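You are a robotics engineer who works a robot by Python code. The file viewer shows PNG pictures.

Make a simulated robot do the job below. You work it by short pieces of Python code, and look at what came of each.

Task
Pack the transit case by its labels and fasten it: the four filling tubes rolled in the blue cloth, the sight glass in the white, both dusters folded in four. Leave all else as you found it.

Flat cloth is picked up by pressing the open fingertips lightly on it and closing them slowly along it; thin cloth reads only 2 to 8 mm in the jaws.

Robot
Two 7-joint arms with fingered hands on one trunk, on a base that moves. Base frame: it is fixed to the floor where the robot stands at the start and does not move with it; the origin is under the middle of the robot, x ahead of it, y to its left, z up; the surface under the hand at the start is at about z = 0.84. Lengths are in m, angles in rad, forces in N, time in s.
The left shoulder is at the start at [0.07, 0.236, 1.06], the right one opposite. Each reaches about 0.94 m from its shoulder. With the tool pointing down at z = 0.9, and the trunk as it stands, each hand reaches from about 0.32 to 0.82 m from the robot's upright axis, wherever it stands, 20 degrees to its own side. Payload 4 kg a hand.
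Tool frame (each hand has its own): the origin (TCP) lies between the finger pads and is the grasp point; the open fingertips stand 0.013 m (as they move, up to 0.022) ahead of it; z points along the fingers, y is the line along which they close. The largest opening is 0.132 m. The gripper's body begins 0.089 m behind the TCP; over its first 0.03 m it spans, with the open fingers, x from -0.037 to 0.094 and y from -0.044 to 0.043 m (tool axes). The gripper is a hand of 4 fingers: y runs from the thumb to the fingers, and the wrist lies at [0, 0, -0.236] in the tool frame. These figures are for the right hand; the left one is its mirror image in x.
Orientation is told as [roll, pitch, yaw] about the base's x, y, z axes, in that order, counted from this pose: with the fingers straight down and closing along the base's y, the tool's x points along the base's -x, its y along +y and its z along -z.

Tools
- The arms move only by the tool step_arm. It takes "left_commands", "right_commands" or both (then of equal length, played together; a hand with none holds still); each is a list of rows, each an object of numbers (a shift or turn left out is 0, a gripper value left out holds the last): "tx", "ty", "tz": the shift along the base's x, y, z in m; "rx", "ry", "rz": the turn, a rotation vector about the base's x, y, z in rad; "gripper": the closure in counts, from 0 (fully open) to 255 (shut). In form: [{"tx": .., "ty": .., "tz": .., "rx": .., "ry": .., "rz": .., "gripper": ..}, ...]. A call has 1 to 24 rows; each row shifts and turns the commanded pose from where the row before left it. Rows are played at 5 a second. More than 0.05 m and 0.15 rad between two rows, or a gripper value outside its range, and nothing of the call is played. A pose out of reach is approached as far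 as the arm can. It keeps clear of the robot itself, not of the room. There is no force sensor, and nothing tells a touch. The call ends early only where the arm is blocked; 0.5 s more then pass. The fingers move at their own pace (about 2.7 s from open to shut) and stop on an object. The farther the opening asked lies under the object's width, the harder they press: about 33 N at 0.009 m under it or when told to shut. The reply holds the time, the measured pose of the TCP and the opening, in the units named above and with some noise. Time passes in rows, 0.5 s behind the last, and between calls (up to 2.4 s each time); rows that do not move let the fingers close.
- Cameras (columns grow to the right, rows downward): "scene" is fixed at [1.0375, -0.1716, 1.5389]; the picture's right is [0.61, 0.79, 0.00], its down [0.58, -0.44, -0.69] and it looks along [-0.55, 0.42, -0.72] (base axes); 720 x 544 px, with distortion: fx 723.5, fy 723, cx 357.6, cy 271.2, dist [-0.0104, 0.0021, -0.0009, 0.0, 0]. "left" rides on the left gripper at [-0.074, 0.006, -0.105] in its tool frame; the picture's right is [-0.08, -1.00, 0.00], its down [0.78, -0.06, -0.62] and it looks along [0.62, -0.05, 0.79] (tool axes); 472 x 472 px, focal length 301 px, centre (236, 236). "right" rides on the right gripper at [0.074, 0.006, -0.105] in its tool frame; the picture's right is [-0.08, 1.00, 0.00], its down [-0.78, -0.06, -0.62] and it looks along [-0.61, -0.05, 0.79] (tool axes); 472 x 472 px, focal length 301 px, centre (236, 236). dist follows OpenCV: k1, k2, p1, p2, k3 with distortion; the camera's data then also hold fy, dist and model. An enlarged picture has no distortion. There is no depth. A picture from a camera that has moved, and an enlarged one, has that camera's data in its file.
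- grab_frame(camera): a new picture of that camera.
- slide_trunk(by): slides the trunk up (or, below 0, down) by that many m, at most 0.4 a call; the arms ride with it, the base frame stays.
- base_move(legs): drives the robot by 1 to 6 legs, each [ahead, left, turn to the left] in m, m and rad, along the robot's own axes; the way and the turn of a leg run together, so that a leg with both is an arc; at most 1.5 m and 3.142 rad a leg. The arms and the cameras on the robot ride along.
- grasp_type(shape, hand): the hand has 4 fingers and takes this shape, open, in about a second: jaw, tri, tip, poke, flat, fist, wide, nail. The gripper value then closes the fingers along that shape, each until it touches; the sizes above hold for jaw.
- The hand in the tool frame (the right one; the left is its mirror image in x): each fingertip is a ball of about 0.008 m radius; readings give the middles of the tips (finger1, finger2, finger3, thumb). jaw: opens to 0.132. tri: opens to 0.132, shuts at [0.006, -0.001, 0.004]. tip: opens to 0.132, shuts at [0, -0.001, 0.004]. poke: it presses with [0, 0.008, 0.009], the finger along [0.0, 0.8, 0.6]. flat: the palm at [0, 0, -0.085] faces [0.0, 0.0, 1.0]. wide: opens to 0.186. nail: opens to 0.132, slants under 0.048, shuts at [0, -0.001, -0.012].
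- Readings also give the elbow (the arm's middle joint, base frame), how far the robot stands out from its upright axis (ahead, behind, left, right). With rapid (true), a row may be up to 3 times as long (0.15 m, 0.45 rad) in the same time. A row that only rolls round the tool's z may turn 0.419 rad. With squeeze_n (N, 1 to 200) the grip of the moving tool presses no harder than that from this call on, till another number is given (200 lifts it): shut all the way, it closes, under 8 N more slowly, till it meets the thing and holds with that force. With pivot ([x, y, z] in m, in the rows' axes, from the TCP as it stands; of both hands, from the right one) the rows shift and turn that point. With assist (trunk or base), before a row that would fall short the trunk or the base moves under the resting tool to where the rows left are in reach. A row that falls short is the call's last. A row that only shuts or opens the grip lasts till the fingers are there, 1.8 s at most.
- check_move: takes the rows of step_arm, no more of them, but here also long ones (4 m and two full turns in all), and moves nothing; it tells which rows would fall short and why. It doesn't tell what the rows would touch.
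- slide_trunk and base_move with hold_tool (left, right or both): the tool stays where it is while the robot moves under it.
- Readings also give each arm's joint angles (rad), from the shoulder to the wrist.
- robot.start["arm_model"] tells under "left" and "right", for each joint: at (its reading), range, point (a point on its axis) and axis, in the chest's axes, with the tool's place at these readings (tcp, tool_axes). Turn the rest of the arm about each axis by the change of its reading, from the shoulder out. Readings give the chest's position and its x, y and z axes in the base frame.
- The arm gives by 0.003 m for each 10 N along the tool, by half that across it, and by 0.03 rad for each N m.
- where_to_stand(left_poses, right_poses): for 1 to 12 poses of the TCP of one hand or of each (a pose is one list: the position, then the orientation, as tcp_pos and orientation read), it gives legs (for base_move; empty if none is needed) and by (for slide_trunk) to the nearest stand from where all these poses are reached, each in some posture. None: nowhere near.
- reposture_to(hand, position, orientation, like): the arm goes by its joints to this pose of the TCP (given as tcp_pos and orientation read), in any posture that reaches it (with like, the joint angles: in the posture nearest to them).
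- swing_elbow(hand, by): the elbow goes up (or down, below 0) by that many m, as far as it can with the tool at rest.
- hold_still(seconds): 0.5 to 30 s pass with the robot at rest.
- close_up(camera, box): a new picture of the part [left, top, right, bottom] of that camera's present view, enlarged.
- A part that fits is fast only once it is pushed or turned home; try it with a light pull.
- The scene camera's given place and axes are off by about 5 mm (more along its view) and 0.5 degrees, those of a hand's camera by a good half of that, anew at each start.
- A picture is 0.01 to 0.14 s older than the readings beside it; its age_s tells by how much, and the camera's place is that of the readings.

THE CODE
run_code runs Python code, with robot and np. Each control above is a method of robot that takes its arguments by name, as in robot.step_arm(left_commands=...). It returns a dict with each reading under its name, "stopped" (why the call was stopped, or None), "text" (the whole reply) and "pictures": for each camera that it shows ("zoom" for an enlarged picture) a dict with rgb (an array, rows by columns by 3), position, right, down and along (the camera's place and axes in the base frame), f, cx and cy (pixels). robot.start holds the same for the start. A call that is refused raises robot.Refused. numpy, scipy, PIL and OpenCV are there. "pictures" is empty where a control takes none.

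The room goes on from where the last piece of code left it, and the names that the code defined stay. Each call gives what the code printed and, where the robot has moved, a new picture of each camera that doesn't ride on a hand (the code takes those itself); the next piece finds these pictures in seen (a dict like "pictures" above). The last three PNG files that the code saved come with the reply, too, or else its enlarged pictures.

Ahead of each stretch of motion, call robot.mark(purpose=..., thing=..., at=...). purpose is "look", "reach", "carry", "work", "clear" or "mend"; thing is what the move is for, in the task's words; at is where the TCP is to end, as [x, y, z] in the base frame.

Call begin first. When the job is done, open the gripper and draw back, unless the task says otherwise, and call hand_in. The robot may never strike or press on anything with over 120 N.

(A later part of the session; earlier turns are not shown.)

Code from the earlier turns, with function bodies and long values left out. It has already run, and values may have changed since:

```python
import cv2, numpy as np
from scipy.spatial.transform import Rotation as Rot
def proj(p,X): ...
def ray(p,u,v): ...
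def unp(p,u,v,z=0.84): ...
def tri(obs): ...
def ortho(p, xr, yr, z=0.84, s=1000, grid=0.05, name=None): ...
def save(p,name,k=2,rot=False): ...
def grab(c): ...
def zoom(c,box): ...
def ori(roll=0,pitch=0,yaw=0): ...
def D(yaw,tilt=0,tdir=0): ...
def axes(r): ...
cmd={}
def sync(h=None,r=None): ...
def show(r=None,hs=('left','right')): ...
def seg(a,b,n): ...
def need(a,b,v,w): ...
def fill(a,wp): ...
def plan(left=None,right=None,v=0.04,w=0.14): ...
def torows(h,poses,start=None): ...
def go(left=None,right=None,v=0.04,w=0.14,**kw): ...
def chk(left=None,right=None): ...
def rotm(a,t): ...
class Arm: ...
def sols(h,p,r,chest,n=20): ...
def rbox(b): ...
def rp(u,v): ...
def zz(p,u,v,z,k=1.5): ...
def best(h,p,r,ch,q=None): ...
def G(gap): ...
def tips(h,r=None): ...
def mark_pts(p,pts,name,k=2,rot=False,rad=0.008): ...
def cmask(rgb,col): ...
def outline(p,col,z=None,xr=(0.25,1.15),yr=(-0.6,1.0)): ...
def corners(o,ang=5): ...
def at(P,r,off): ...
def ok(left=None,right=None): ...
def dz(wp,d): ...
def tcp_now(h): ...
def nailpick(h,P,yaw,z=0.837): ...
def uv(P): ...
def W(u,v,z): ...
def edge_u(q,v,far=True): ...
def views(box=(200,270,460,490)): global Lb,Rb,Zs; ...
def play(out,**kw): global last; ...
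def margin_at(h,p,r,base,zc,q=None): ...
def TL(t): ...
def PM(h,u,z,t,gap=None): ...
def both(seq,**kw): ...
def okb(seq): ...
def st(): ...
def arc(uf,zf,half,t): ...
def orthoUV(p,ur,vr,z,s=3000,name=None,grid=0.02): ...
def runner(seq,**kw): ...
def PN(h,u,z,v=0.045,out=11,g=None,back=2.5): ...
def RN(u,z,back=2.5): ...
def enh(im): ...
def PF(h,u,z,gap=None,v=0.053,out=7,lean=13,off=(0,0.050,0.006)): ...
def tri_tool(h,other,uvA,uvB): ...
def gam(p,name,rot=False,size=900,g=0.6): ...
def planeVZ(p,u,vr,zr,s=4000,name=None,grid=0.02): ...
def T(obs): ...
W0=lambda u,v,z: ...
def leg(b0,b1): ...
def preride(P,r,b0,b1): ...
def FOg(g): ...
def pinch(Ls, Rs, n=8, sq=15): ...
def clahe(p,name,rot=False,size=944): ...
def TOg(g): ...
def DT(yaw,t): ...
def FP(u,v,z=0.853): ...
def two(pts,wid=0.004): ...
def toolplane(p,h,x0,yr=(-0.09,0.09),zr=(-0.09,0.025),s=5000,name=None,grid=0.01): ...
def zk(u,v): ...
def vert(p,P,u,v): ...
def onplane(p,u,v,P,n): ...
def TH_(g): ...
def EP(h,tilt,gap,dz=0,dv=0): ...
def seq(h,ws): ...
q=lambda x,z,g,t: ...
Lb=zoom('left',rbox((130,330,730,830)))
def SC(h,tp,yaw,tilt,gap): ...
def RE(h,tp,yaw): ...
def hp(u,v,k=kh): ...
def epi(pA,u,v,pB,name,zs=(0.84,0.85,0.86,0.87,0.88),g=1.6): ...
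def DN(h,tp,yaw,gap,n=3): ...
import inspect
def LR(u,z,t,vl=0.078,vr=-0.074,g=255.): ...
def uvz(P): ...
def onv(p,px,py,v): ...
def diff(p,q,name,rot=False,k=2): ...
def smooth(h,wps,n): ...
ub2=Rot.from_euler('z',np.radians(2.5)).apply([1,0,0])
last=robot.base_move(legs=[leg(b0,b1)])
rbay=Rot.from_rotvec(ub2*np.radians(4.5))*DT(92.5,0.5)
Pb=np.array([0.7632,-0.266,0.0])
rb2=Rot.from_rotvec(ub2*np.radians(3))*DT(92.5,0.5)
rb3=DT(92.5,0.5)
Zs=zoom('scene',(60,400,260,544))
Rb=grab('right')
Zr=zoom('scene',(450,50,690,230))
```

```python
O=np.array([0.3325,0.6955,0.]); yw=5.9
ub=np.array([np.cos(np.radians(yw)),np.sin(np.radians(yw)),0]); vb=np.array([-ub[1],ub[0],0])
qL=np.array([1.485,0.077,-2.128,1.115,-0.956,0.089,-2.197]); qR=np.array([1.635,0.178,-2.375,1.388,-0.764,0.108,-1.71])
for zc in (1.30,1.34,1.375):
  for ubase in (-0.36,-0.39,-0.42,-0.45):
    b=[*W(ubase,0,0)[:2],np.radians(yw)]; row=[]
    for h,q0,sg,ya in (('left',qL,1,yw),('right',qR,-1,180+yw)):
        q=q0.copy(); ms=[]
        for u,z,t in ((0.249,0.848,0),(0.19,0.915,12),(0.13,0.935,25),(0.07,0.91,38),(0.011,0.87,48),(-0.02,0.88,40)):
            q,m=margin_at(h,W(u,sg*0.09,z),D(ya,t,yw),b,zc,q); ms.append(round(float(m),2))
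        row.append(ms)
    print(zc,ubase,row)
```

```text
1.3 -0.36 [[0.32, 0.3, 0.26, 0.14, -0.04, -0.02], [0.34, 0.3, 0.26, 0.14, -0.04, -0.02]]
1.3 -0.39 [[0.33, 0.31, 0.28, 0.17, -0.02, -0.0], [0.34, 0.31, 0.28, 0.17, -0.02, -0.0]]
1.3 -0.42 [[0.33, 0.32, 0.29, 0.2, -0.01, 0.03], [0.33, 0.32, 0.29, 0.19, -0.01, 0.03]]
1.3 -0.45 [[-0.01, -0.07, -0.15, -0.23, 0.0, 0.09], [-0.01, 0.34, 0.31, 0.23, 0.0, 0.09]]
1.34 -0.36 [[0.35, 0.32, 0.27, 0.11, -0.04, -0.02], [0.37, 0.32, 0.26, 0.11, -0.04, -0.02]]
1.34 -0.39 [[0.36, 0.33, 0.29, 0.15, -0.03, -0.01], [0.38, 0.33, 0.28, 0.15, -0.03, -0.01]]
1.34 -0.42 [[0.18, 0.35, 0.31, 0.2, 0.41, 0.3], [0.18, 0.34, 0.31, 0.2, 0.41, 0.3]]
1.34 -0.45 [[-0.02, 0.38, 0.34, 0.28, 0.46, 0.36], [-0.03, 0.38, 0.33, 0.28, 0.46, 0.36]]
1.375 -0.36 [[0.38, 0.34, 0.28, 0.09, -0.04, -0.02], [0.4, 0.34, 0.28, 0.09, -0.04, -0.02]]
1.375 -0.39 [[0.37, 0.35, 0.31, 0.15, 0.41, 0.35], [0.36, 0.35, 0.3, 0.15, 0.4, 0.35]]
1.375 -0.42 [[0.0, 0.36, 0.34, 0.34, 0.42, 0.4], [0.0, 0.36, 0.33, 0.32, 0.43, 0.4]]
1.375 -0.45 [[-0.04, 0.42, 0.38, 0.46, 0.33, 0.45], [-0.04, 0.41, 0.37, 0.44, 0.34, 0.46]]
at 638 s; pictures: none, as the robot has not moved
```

```python
b0=np.array(last['robot x, y, heading']); b1=np.array([*W(-0.395,0,0)[:2],np.radians(yw)])
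PL,rL=preride(W(0.245,0.10,0.95),DT(yw,2),b0,b1); PR,rR=preride(W(0.245,-0.10,0.95),DT(180+yw,2),b0,b1)
print(PL,PR,b1)
robot.mark(purpose='clear',thing='sight glass rolled in the white cloth',at=[0.77,-0.25,0.985])
wps=[(np.array([0.763,-0.266,0.945]),D(105),G(0.065)),(np.array([0.755,-0.262,0.985]),D(172),G(0.057))]
print(ok(None,wps))
play({'right':seq('right',[(wps[0],2),(wps[1],8)])}); show(hs=('right',))
Rb=grab('right'); save(Rb,'r.png',rot=True)
ortho(Rb,(0.56,0.86),(-0.48,-0.06),0.87,2400,0.02,'o.png')
```

```text
[0.7945 0.1113 0.95  ] [ 0.7921 -0.0887  0.95  ] [-0.0604  0.6549  0.103 ]
True
t 640.8 stopped None
  right [ 0.7561 -0.2633  0.9828] [  0.1   0.1 172.2] gap 0.0563 err [ 0.0011 -0.0013 -0.0022] q [1.77, 0.581, -2.199, 1.395, -1.084, 0.248, -2.19]
at 641 s; pictures: scene, r.png, o.png
```

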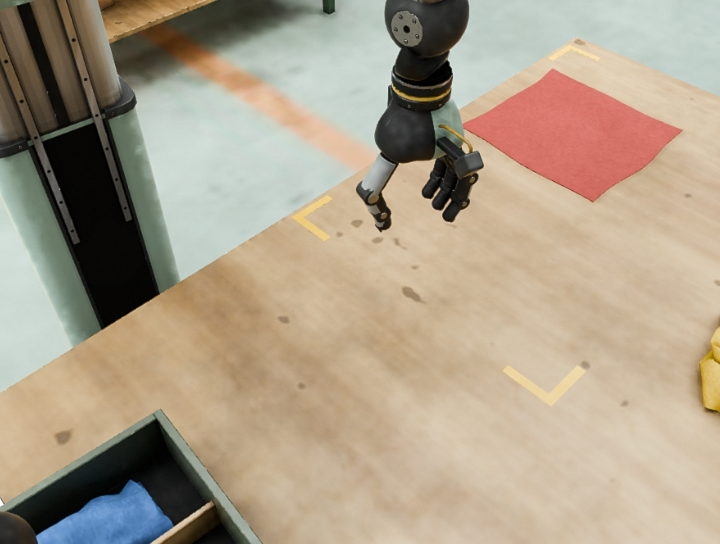

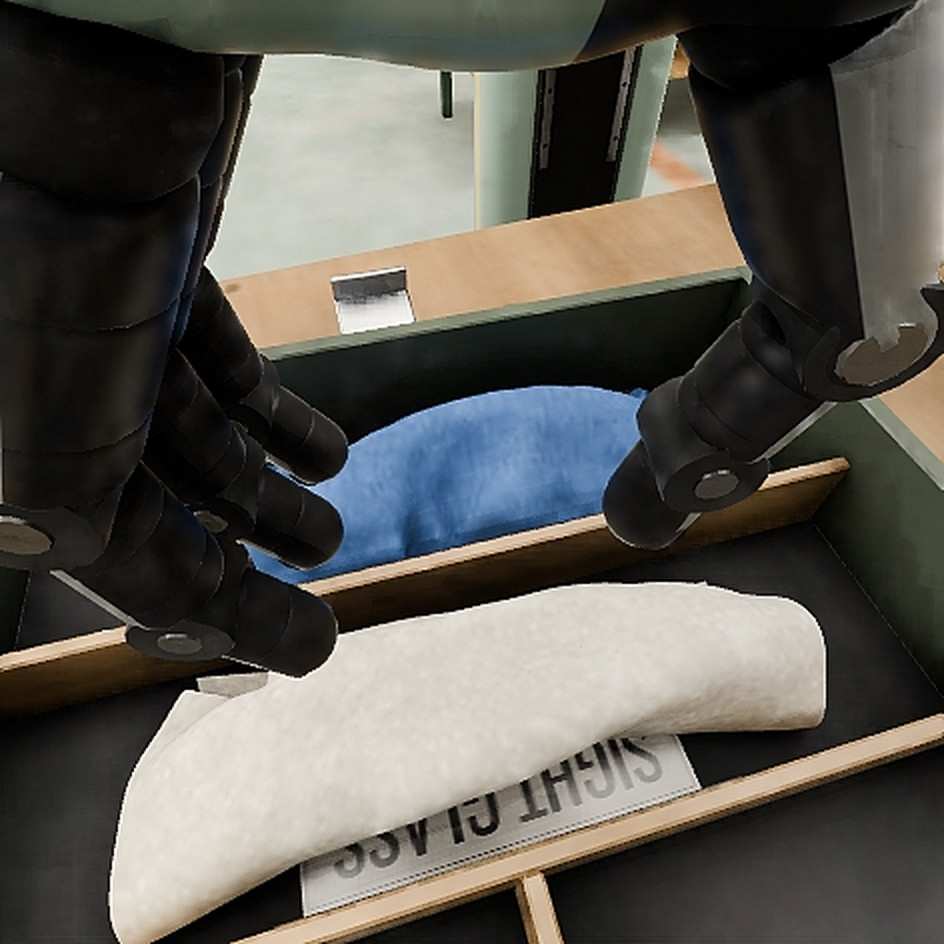

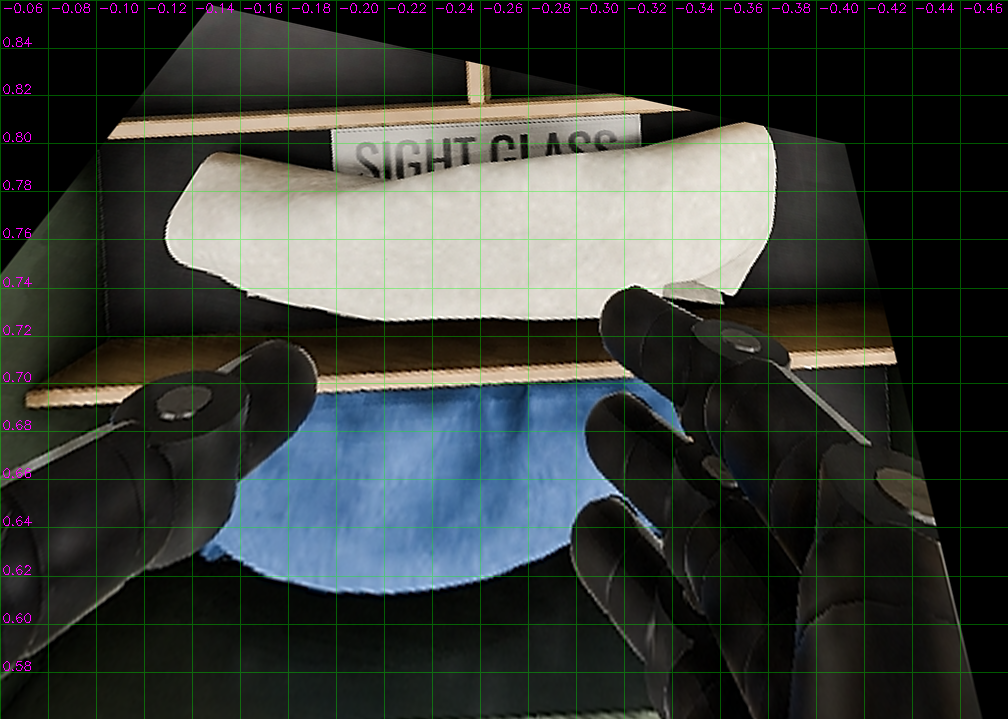

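```python
robot.mark(purpose='reach',thing='red duster',at=list(map(float,W(0.249,-0.10,0.85))))
Lw=[(PL,rL,G(0.057))]; Rw=[(PR,rR,G(0.057))]
print(ok(Lw,Rw))
play({'left':smooth('left',Lw,9),'right':smooth('right',Rw,9)}); 
Rcase=grab('right')
last=robot.base_move(legs=[leg(b0,b1)]); sync('left'); sync('right')
show(); print(last['robot x, y, heading'],last['chest position'],uv(np.array(last['robot x, y, heading'])))
views((450,50,690,230))
a=orthoUV(Rb,(-0.03,0.30),(-0.18,0.18),0.84,2600,'o.png'); b=orthoUV(Lb,(-0.03,0.30),(-0.18,0.18),0.84,2600,'o2.png'); save(Zs,'z.png',k=1.5)
```

```text
True
t 647.4 stopped None
  left [0.5438 0.7922 0.9514] [2.1 0.1 4.6] gap 0.0557 err [0. 0. 0.] q [1.581, 0.108, -2.047, 0.991, -1.197, 0.237, -2.22]
  right [0.5628 0.5902 0.9466] [   2.1   -0.1 -175.6] gap 0.0568 err [0. 0. 0.] q [1.627, 0.106, -2.173, 1.03, -1.101, 0.319, -2.152]
[-0.0874, 0.6427, 0.085] [-0.0796, 0.642, 1.3744] [-0.4231 -0.0094]
at 647 s; pictures: scene, o.png, o2.png, z.png
```

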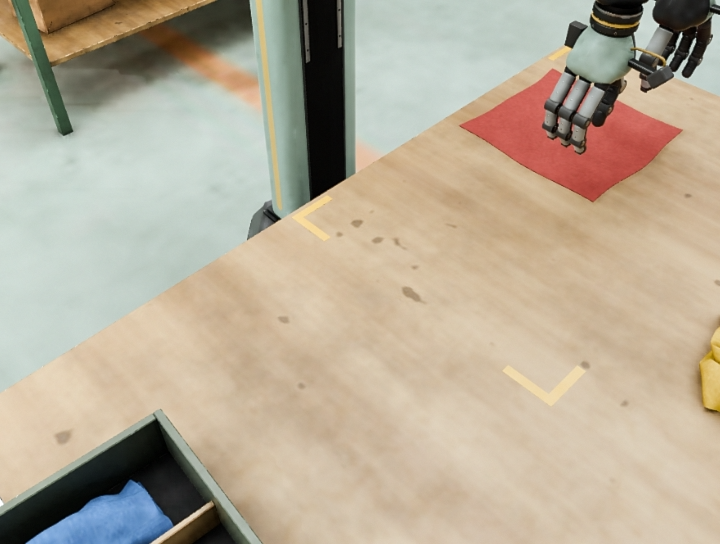

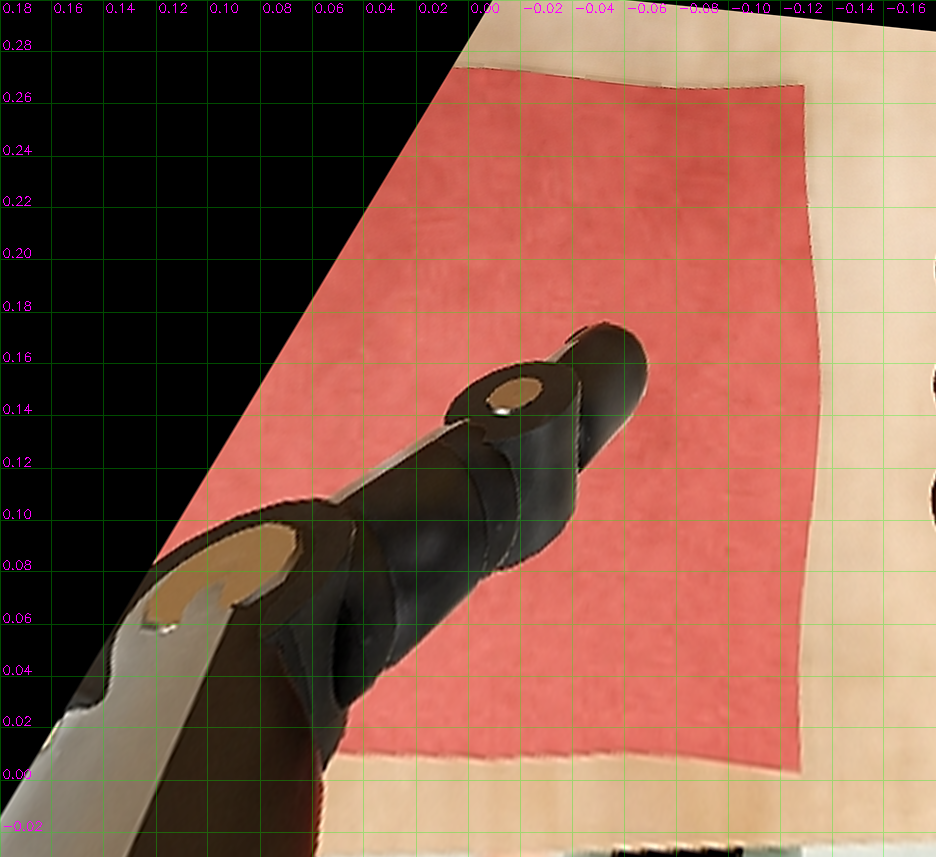

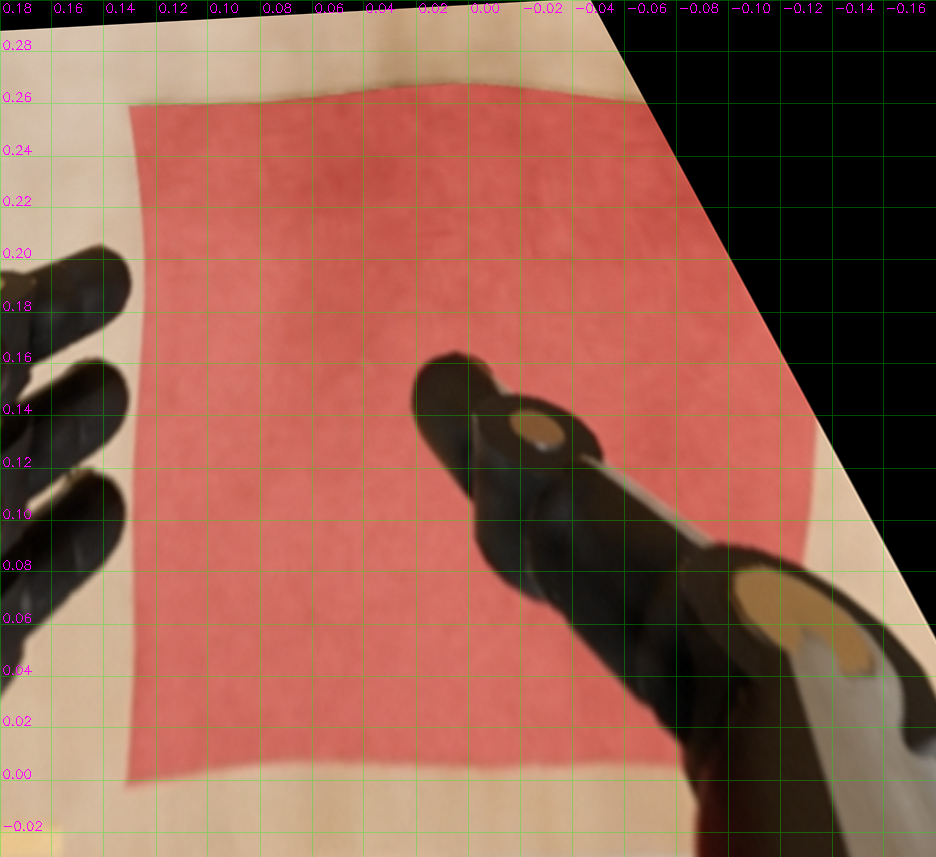

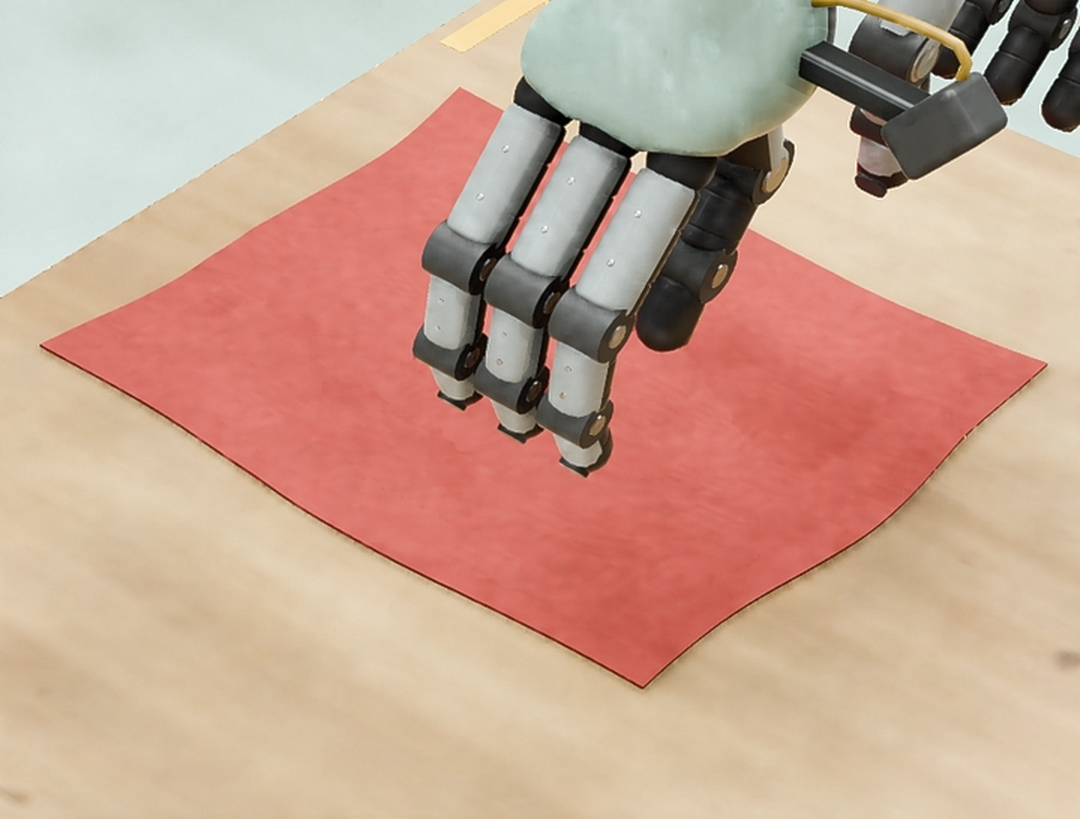

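```python
robot.mark(purpose='reach',thing='red duster',at=list(map(float,W(0.25,-0.103,0.85))))
last=robot.slide_trunk(by=-0.045); sync('left'); sync('right'); print(last['chest position'])
tL=W(0.2505,0.066,0.856); tR=W(0.2505,-0.066,0.856)
Lw=[SC('left',tL,yw,1.8,0.057)]; Rw=[SC('right',tR,180+yw,1.8,0.057)]
print(ok(Lw+[SC('left',tL-[0,0,0.013],yw,1.8,0.057)],Rw+[SC('right',tR-[0,0,0.013],180+yw,1.8,0.057)]))
play({'left':smooth('left',Lw,4),'right':smooth('right',Rw,4)}); show()
for h in ('left','right'): print(h,uv(tips(h)).round(4).tolist(),tips(h)[:,2].round(4))
views((520,90,720,240))
```

```text
[-0.0805, 0.6443, 1.3306]
True
t 650.4 stopped None
  left [0.5716 0.8236 0.8607] [1.9 0.1 5.9] gap 0.0557 err [ 0.0006 -0.001  -0.0002] q [1.475, 0.017, -2.162, 0.672, -1.121, 0.361, -2.353]
  right [0.5938 0.6191 0.8611] [   1.7   -0.3 -174.2] gap 0.0568 err [0.0015 0.0012 0.0002] q [1.47, -0.14, -2.349, 0.545, -1.044, 0.548, -2.283]
left [[0.2744, 0.1386], [0.2513, 0.139], [0.2282, 0.1394], [0.2513, 0.0647]] [0.8561 0.8567 0.8563 0.8556]
right [[0.2751, -0.1394], [0.2518, -0.1396], [0.2285, -0.1397], [0.2526, -0.0649]] [0.8573 0.8578 0.8572 0.8563]
at 650 s; pictures: scene, r.png, l.png, z.png
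```

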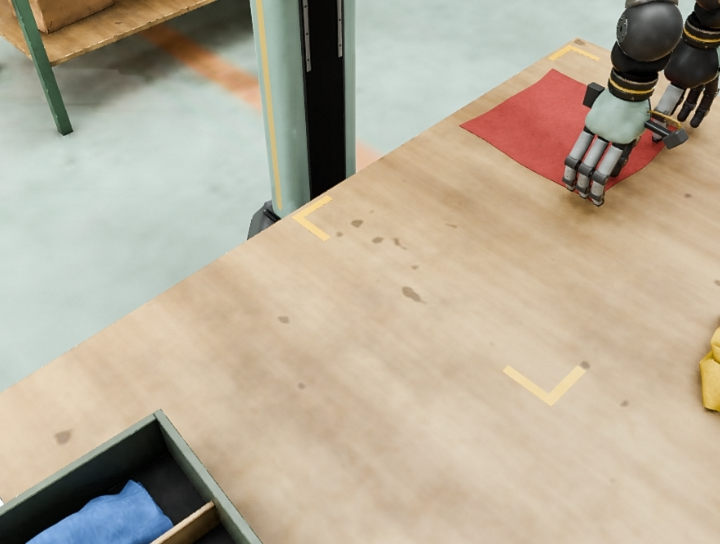

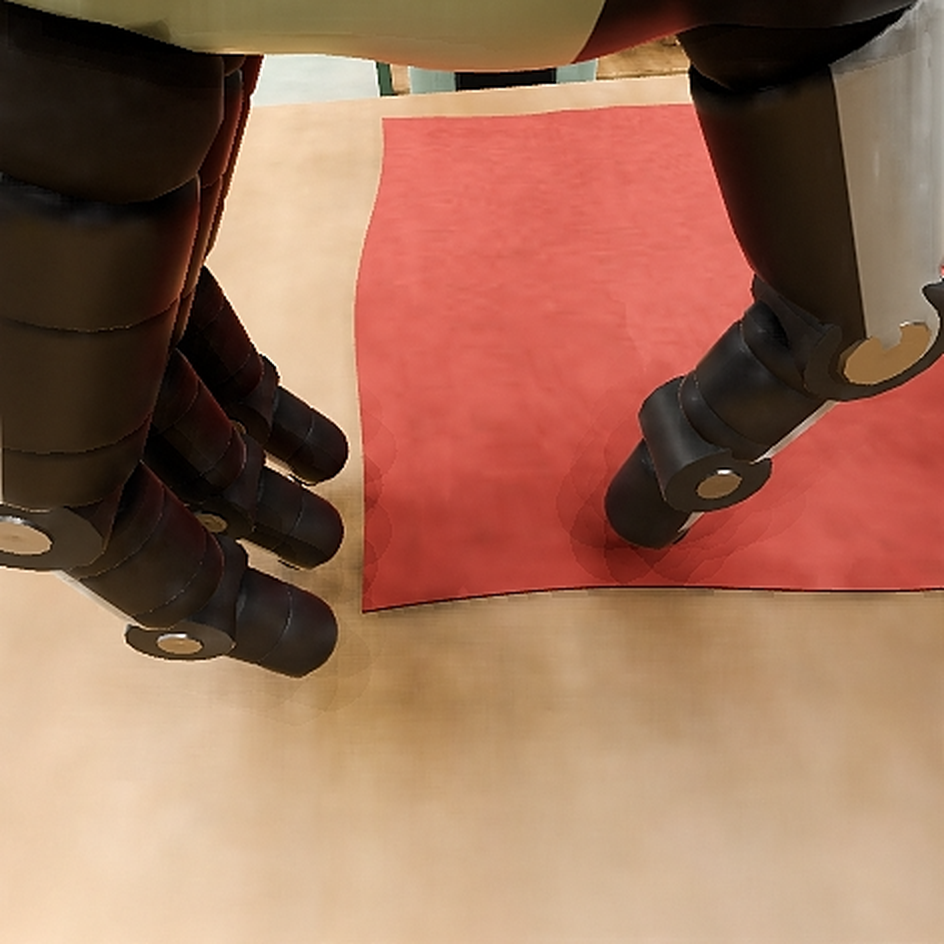

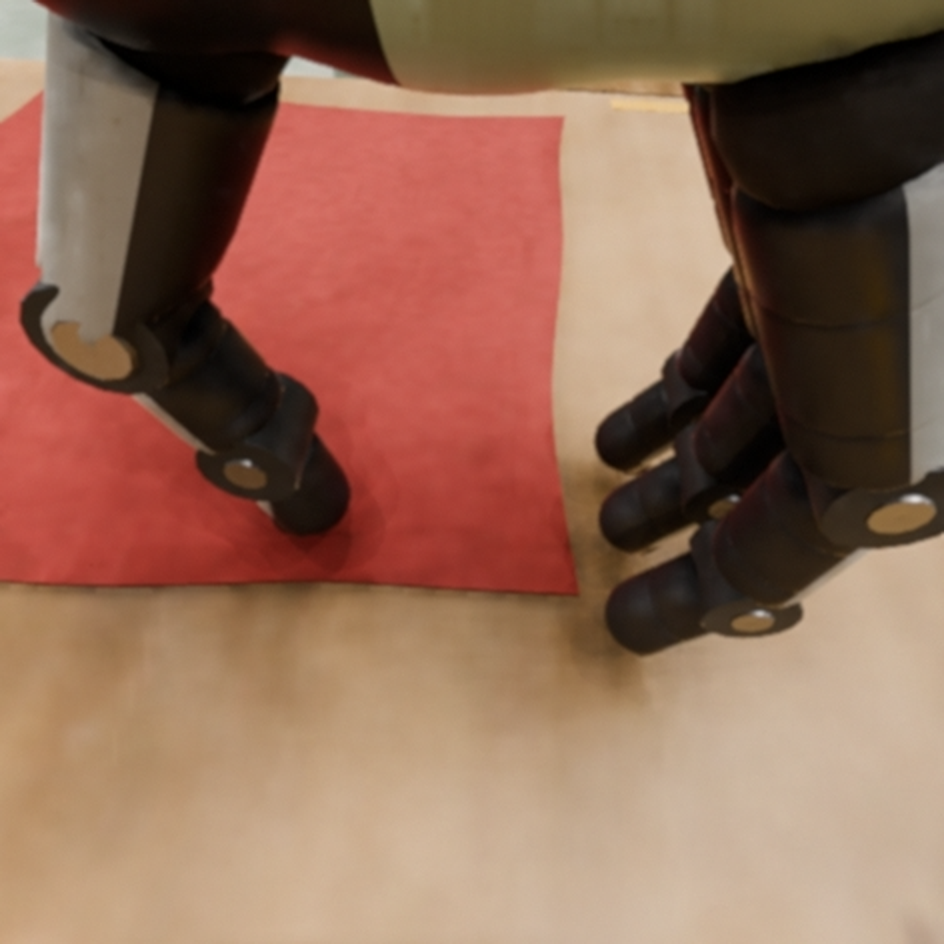

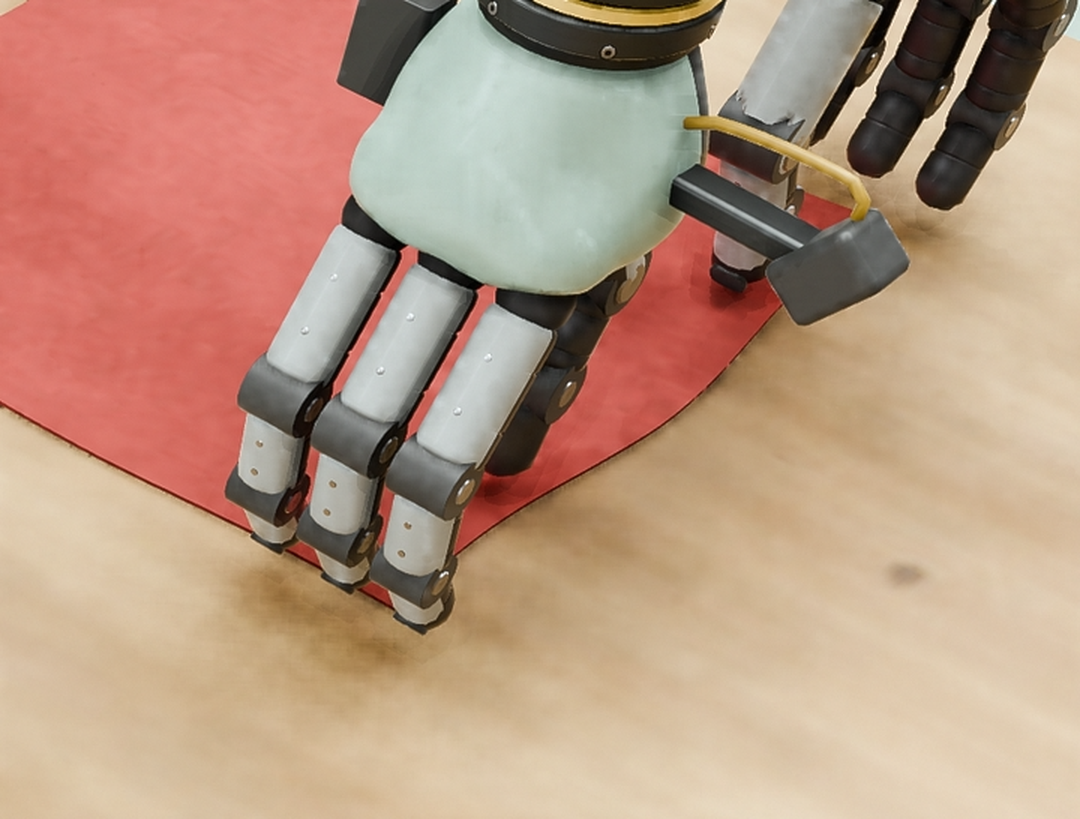

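```python
import linecache
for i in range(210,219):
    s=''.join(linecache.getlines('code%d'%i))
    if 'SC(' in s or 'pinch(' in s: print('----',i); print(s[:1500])
for P_,pts in ((Rb,((362,611),(620,588))),(Lb,((579,596),(330,581)))):
    print([uv(unp(P_,*rp(*q),0.84)).round(4).tolist() for q in pts])
print('thumb seen',uv(unp(Rb,*rp(642,512),0.8563)).round(4),uv(unp(Lb,*rp(313,498),0.8556)).round(4))
```

```text
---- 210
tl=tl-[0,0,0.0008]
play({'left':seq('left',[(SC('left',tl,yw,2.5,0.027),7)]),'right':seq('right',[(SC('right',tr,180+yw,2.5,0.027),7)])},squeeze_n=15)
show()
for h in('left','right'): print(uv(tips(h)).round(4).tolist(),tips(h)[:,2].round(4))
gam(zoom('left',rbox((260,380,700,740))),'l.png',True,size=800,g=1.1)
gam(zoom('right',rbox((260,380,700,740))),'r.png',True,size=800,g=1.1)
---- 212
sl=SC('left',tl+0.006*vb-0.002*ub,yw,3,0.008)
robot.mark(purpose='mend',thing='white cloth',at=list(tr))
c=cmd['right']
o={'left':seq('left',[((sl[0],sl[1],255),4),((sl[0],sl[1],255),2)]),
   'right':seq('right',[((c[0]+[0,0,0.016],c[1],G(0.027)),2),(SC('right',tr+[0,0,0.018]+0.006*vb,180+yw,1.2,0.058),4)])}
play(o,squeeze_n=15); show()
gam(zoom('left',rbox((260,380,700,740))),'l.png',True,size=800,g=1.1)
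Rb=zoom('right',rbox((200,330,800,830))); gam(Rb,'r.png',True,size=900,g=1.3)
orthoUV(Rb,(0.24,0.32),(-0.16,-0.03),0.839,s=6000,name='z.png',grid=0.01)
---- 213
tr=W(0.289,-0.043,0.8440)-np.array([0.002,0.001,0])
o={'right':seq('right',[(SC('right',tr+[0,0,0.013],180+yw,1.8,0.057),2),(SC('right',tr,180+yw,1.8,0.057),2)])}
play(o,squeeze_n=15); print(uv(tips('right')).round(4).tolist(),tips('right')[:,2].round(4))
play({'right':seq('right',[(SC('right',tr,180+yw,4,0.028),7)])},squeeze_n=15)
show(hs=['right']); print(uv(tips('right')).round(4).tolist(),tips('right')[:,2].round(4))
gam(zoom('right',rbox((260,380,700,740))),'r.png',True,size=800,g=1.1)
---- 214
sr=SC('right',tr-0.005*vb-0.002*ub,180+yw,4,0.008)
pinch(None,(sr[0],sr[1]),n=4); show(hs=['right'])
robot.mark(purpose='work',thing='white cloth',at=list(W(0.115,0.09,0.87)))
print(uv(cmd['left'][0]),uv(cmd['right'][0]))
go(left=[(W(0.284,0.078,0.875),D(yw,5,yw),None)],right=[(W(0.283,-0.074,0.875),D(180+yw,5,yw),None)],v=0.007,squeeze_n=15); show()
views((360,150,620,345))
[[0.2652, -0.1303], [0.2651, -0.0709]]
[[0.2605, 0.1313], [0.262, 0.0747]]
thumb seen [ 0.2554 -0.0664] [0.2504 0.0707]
at 650 s; pictures: none, as the robot has not moved
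```

```python
tl=W(0.2505,0.065,0.8443); tr=W(0.2493,-0.0665,0.8438)
robot.mark(purpose='reach',thing='red duster',at=list(map(float,tr)))
play({'left':seq('left',[(SC('left',tl,yw,1.8,0.057),2)]),'right':seq('right',[(SC('right',tr,180+yw,1.8,0.057),2)])},squeeze_n=15)
for h in('left','right'): print(uv(tips(h)).round(4).tolist(),tips(h)[:,2].round(4))
play({'left':seq('left',[(SC('left',tl,yw,4,0.028),7)]),'right':seq('right',[(SC('right',tr,180+yw,4,0.028),7)])},squeeze_n=15)
show()
for h in('left','right'): print(uv(tips(h)).round(4).tolist(),tips(h)[:,2].round(4))
def hz(g=0.9):
    gam(zoom('left',rbox((230,330,730,760))),'l.png',True,size=800,g=g)
    gam(zoom('right',rbox((230,330,730,760))),'r.png',True,size=800,g=g)
hz()
```

```text
[[0.2759, 0.1386], [0.2528, 0.139], [0.2297, 0.1394], [0.2525, 0.0655]] [0.8496 0.8501 0.8497 0.851 ]
[[0.2757, -0.1405], [0.2524, -0.1407], [0.2291, -0.1409], [0.2528, -0.0663]] [0.8508 0.8512 0.8505 0.8514]
STOPPED stopped in row 7 (left hand): the arm was blocked (arm near the other arm); the commanded pose is now the measured one
['stopped in row 7 (left hand): the arm was blocked (arm near the other arm); the commanded pose is now the measured one']
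t 653.6 stopped stopped in row 7 (left hand): the arm was blocked (arm near the other arm); the commanded pose is now the measured one
  left [0.5772 0.8105 0.8525] [2.9 0.1 6.1] gap 0.0219 err [0. 0. 0.] q [1.396, -0.101, -2.117, 0.421, -1.201, 0.349, -2.48]
  right [0.5928 0.6322 0.853 ] [   2.5   -0.2 -173.7] gap 0.0195 err [0. 0. 0.] q [1.431, -0.218, -2.454, 0.442, -1.016, 0.635, -2.257]
Traceback (most recent call last):
  File "code247", line 5, in <module>
    play({'left':seq('left',[(SC('left',tl,yw,4,0.028),7)]),'right':seq('right',[(SC('right',tr,180+yw,4,0.028),7)])},squeeze_n=15)
    ~~~~^^^^^^^^^^^^^^^^^^^^^^^^^^^^^^^^^^^^^^^^^^^^^^^^^^^^^^^^^^^^^^^^^^^^^^^^^^^^^^^^^^^^^^^^^^^^^^^^^^^^^^^^^^^^^^^^^^^^^^^^^^^
  File "code43", line 14, in play
    show(); raise RuntimeError('stopped')
            ^^^^^^^^^^^^^^^^^^^^^^^^^^^^^
RuntimeError: stopped
at 654 s; pictures: scene
```

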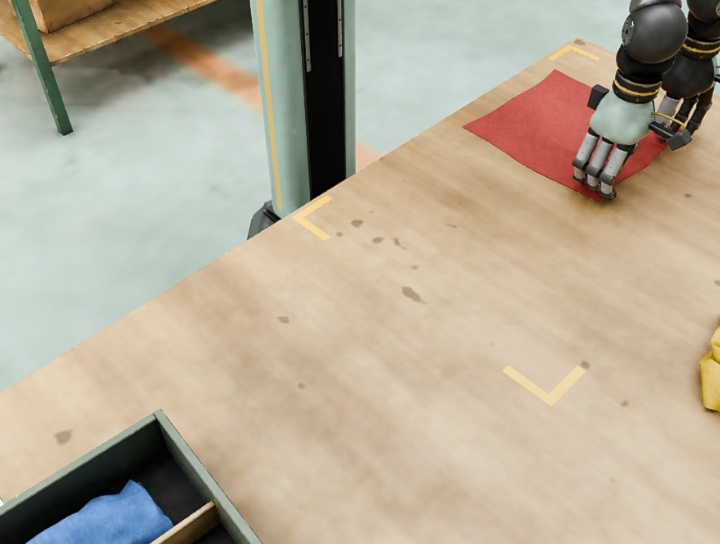

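```python
def hz(g=0.9):
    gam(zoom('left',rbox((230,330,730,760))),'l.png',True,size=800,g=g)
    gam(zoom('right',rbox((230,330,730,760))),'r.png',True,size=800,g=g)
print(last['text'])
for h in('left','right'): print(uv(tips(h)).round(4).tolist(),tips(h)[:,2].round(4), cmd[h][2])
hz()
Zs=zoom('scene',(450,20,720,240)); save(Zs,'z.png',k=1.5)
```

```text
clock: 653.6
left_tcp_pos: [0.5772, 0.8105, 0.8525]
left_orientation: [0.05, 0.002, 0.106]
left_finger_gap: 0.0219
left_shape: jaw
left_fingertips: [[-0.0228, 0.0141, 0.0029], [-0.0005, 0.0148, 0.0024], [0.0233, 0.0156, 0.0032], [-0.0003, -0.0106, -0.0012]]
left_joint angles: [1.396, -0.101, -2.117, 0.421, -1.201, 0.349, -2.48]
left_elbow: [0.3007, 0.8498, 1.2537]
right_tcp_pos: [0.5928, 0.6322, 0.853]
right_orientation: [0.044, -0.003, -3.031]
right_finger_gap: 0.0195
right_shape: jaw
right_fingertips: [[0.0229, 0.0146, 0.003], [-0.0004, 0.0137, 0.0027], [-0.0227, 0.0142, 0.0031], [0.0003, -0.008, -0.0025]]
right_joint angles: [1.431, -0.218, -2.454, 0.442, -1.016, 0.635, -2.257]
right_elbow: [0.3242, 0.5368, 1.2591]
left joints allow a turn about the tool's z of: [0.349, -5.585]
right joints allow a turn about the tool's z of: [5.411, -0.873]
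trunk travel left (down, up): [-0.81, 0.13]
robot x, y, heading: [-0.0873, 0.6427, 0.085]
stands out: [0.777, 0.288, 0.298, 0.304]
chest position: [-0.0793, 0.6434, 1.3297]
chest axes: [[0.9965, 0.0839, -0.0055], [-0.0839, 0.9965, 0.0003], [0.0055, 0.0002, 1.0]]
stopped in row 7 (left hand): the arm was blocked (arm near the other arm); the commanded pose is now the measured one
[[0.278, 0.1035], [0.2557, 0.1041], [0.2319, 0.1049], [0.2556, 0.0786]] [0.8503 0.8508 0.8501 0.8532] 200.9090909090909
[[0.2754, -0.1043], [0.2521, -0.1035], [0.2298, -0.1042], [0.2527, -0.0816]] [0.8506 0.8509 0.8506 0.8551] 200.9090909090909
at 655 s; pictures: l.png, r.png, z.png
```

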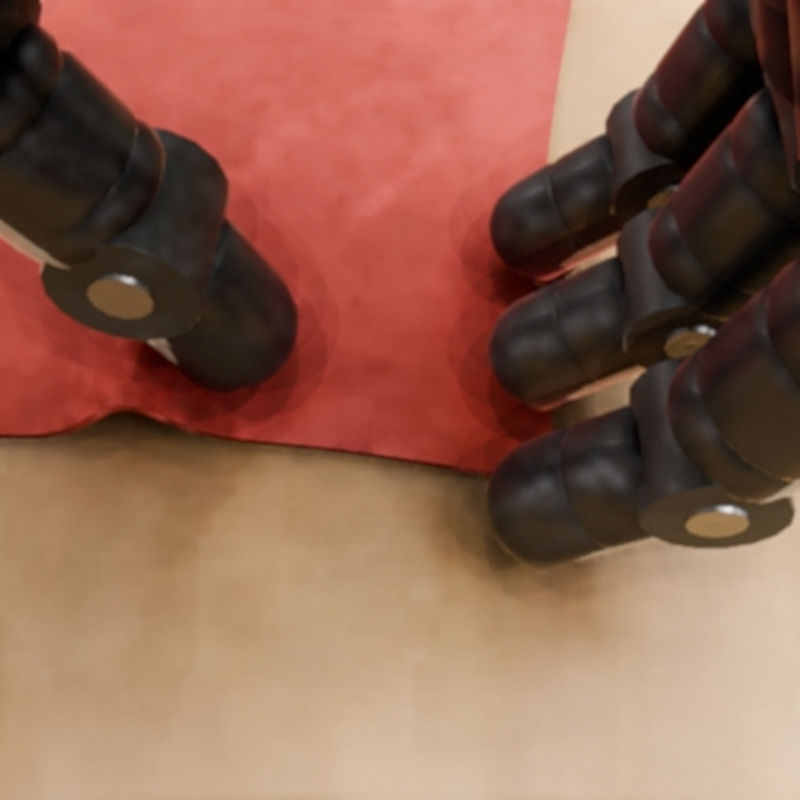

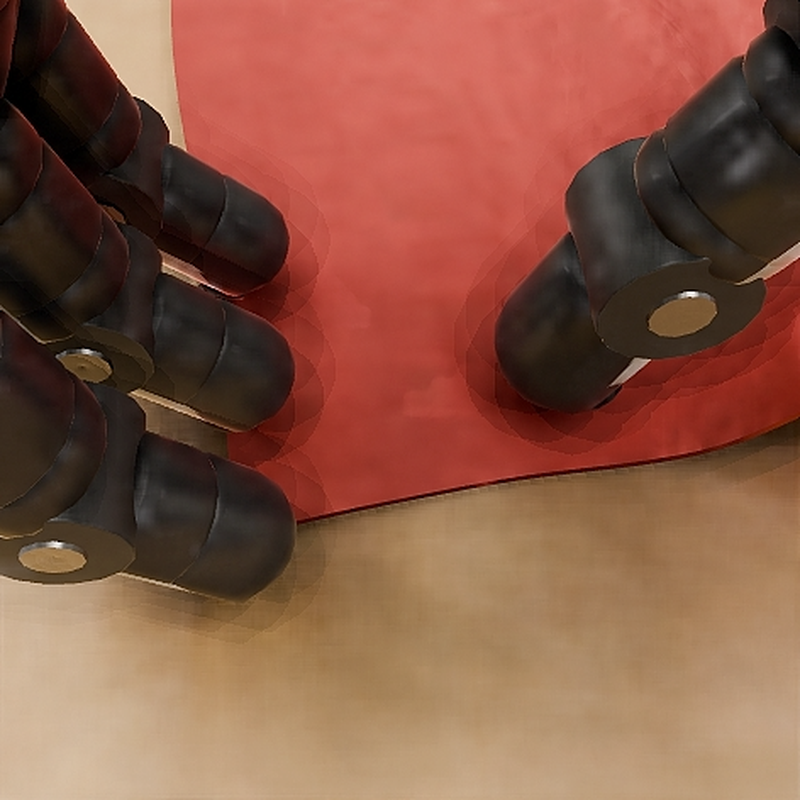

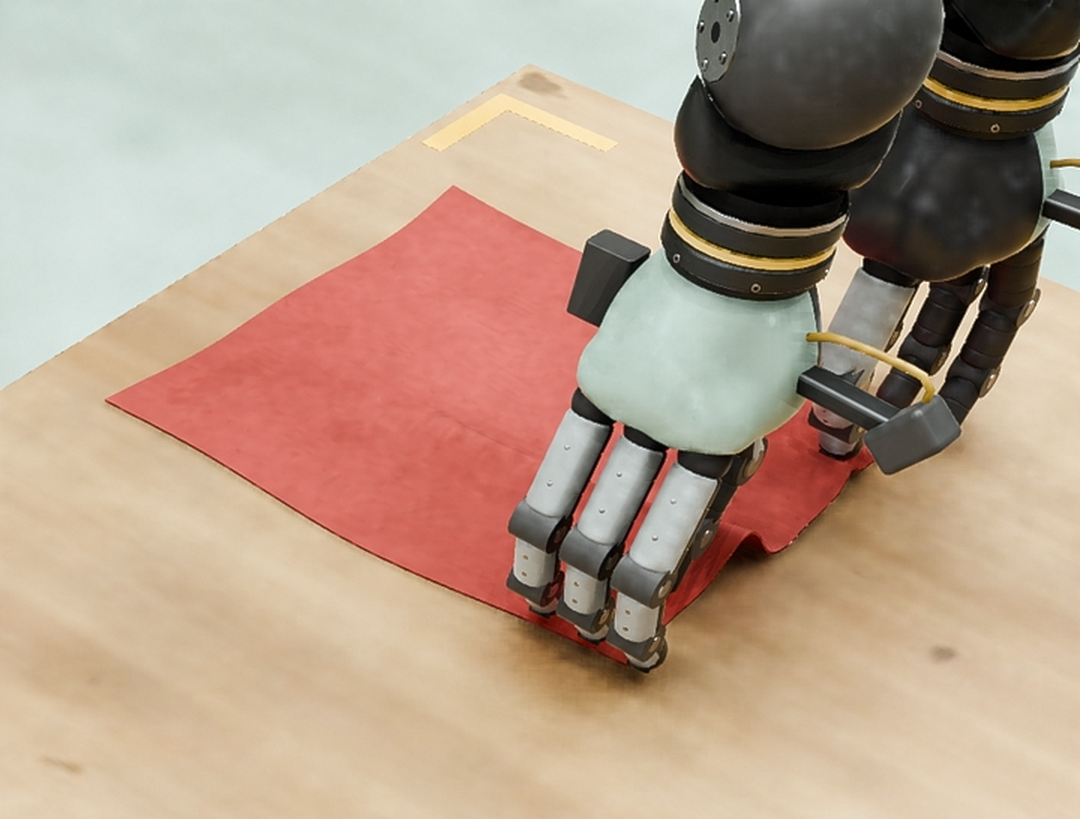

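```python
S=grab('scene')
orthoUV(Zs,(-0.08,0.34),(-0.18,0.34),0.838,1900,'o.png')
orthoUV(Zr,(-0.08,0.34),(-0.18,0.34),0.838,1900,'o2.png')
for q in ((530,66),(672,121),(1040,289),(0,388),(250,235)):
    P=zz(Zs,*q,0.838); print(q,P.round(4),uv(P).round(4))
for q in ((0,391),(150,298),(360,166)):
    P=unp(S,*q,0.838); print(q,P.round(4),uv(P).round(4))
```

```text
(530, 66) [0.2692 0.9497 0.838 ] [-0.0369  0.2593]
(672, 121) [0.3499 0.9639 0.838 ] [0.0448 0.2651]
(1040, 289) [0.5525 0.9783 0.838 ] [0.2479 0.2587]
(0, 388) [0.3169 0.5396 0.838 ] [-0.0315 -0.1535]
(250, 235) [0.2955 0.7182 0.838 ] [-0.0345  0.0264]
(0, 391) [ 0.4086 -0.2123  0.838 ] [-0.0176 -0.9108]
(150, 298) [ 0.3826 -0.0091  0.838 ] [-0.0226 -0.706 ]
(360, 166) [0.3305 0.3732 0.838 ] [-0.0351 -0.3204]
at 655 s; pictures: o.png, o2.png
```

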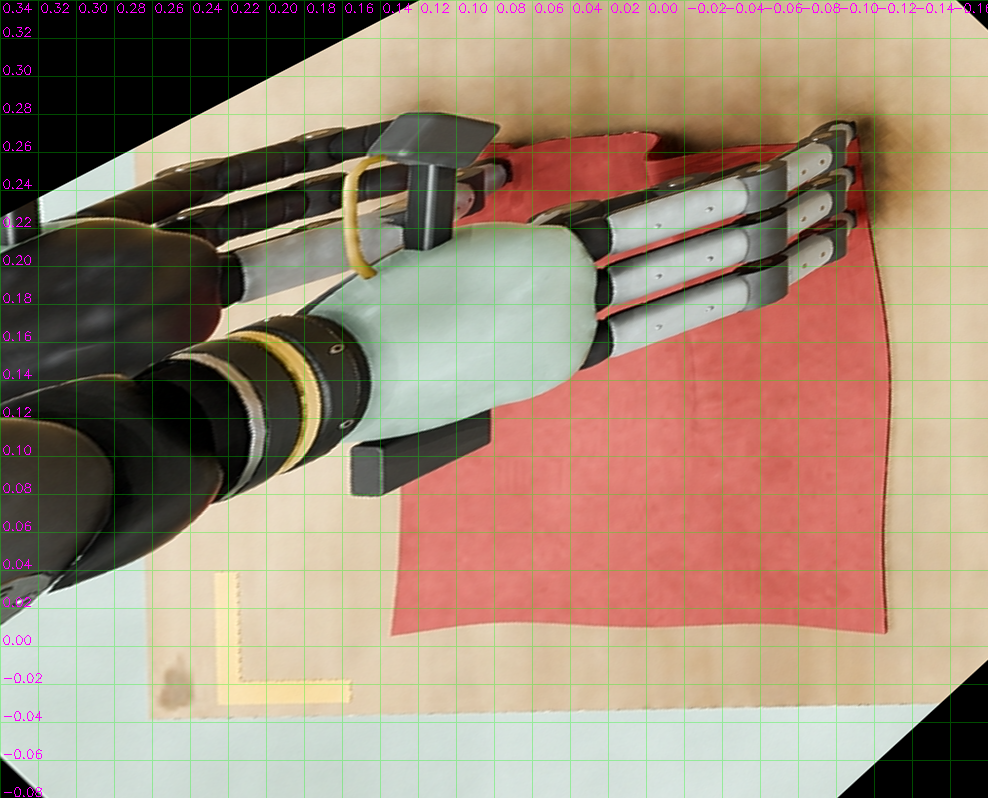

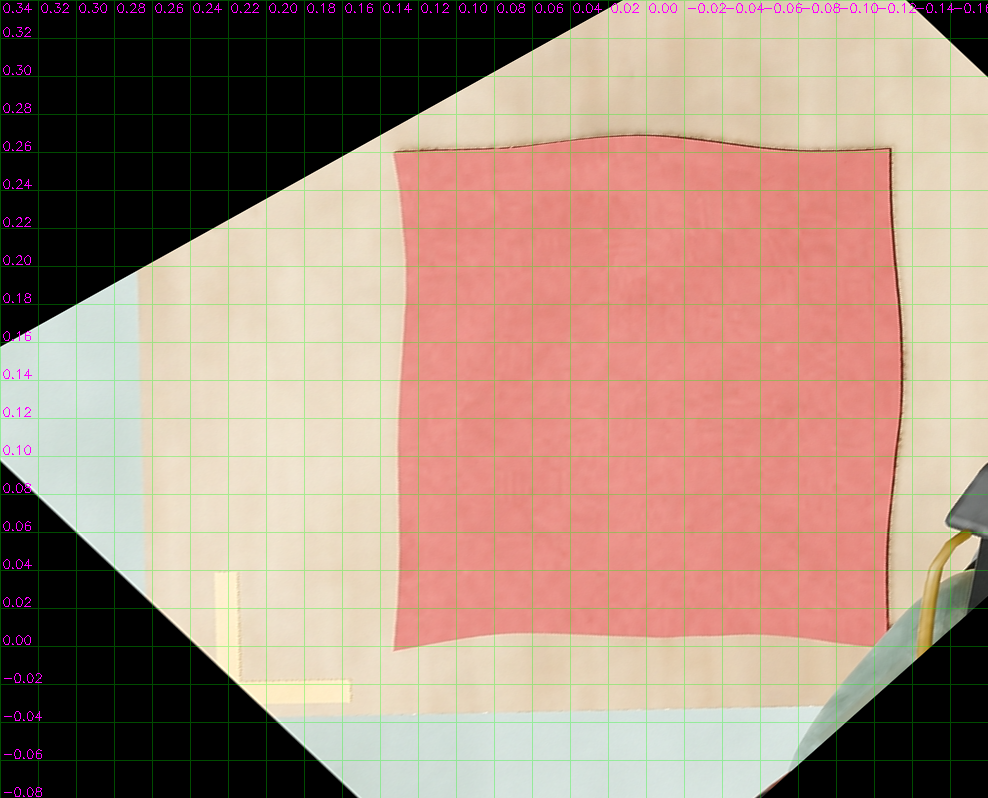

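```python
Oc=W(-0.038,0.261,0); 
Pd0=W(0.135,0.074,0)
Lw=[(cmd['left'][0]+[0,0,0.022],D(yw),G(0.035)),(W(0.2,0.095,0.895),D(yw+45),G(0.07)),(Pd0+[0,0,0.868],DT(yw+90,0.8),G(0.10))]
Rw=[(cmd['right'][0]+[0,0,0.022],D(180+yw),G(0.03)),(W(0.19,-0.15,0.92),D(135+yw,10,yw),G(0.04)),(W(0.09,-0.17,0.96),D(90+yw,25,yw),G(0.045))]
print(ok(Lw,Rw))
robot.mark(purpose='mend',thing='red duster',at=list(map(float,Pd0+[0,0,0.85])))
play({'left':seq('left',[(Lw[0],2),(Lw[1],6),(Lw[2],6)]),'right':seq('right',[(Rw[0],2),(Rw[1],6),(Rw[2],6)])}); show()
print(uv(tips('left')).round(4).tolist(),tips('left')[:,2].round(4))
views((450,20,720,240))
```

```text
True
t 658.7 stopped None
  left [0.4558 0.784  0.869 ] [ 1.  0. 96.] gap 0.0991 err [-0.0034  0.001   0.001 ] q [1.422, 0.325, -1.812, 1.374, -1.267, -0.07, -0.497]
  right [0.44   0.5357 0.9602] [-25.1   0.   96. ] gap 0.044 err [0.0005 0.     0.0002] q [1.541, 0.677, -1.81, 2.117, -1.278, -0.586, -0.195]
[[0.0751, 0.0985], [0.0733, 0.0754], [0.0753, 0.052], [0.1911, 0.0757]] [0.8654 0.8639 0.8646 0.8644]
at 659 s; pictures: scene, r.png, l.png, z.png
```

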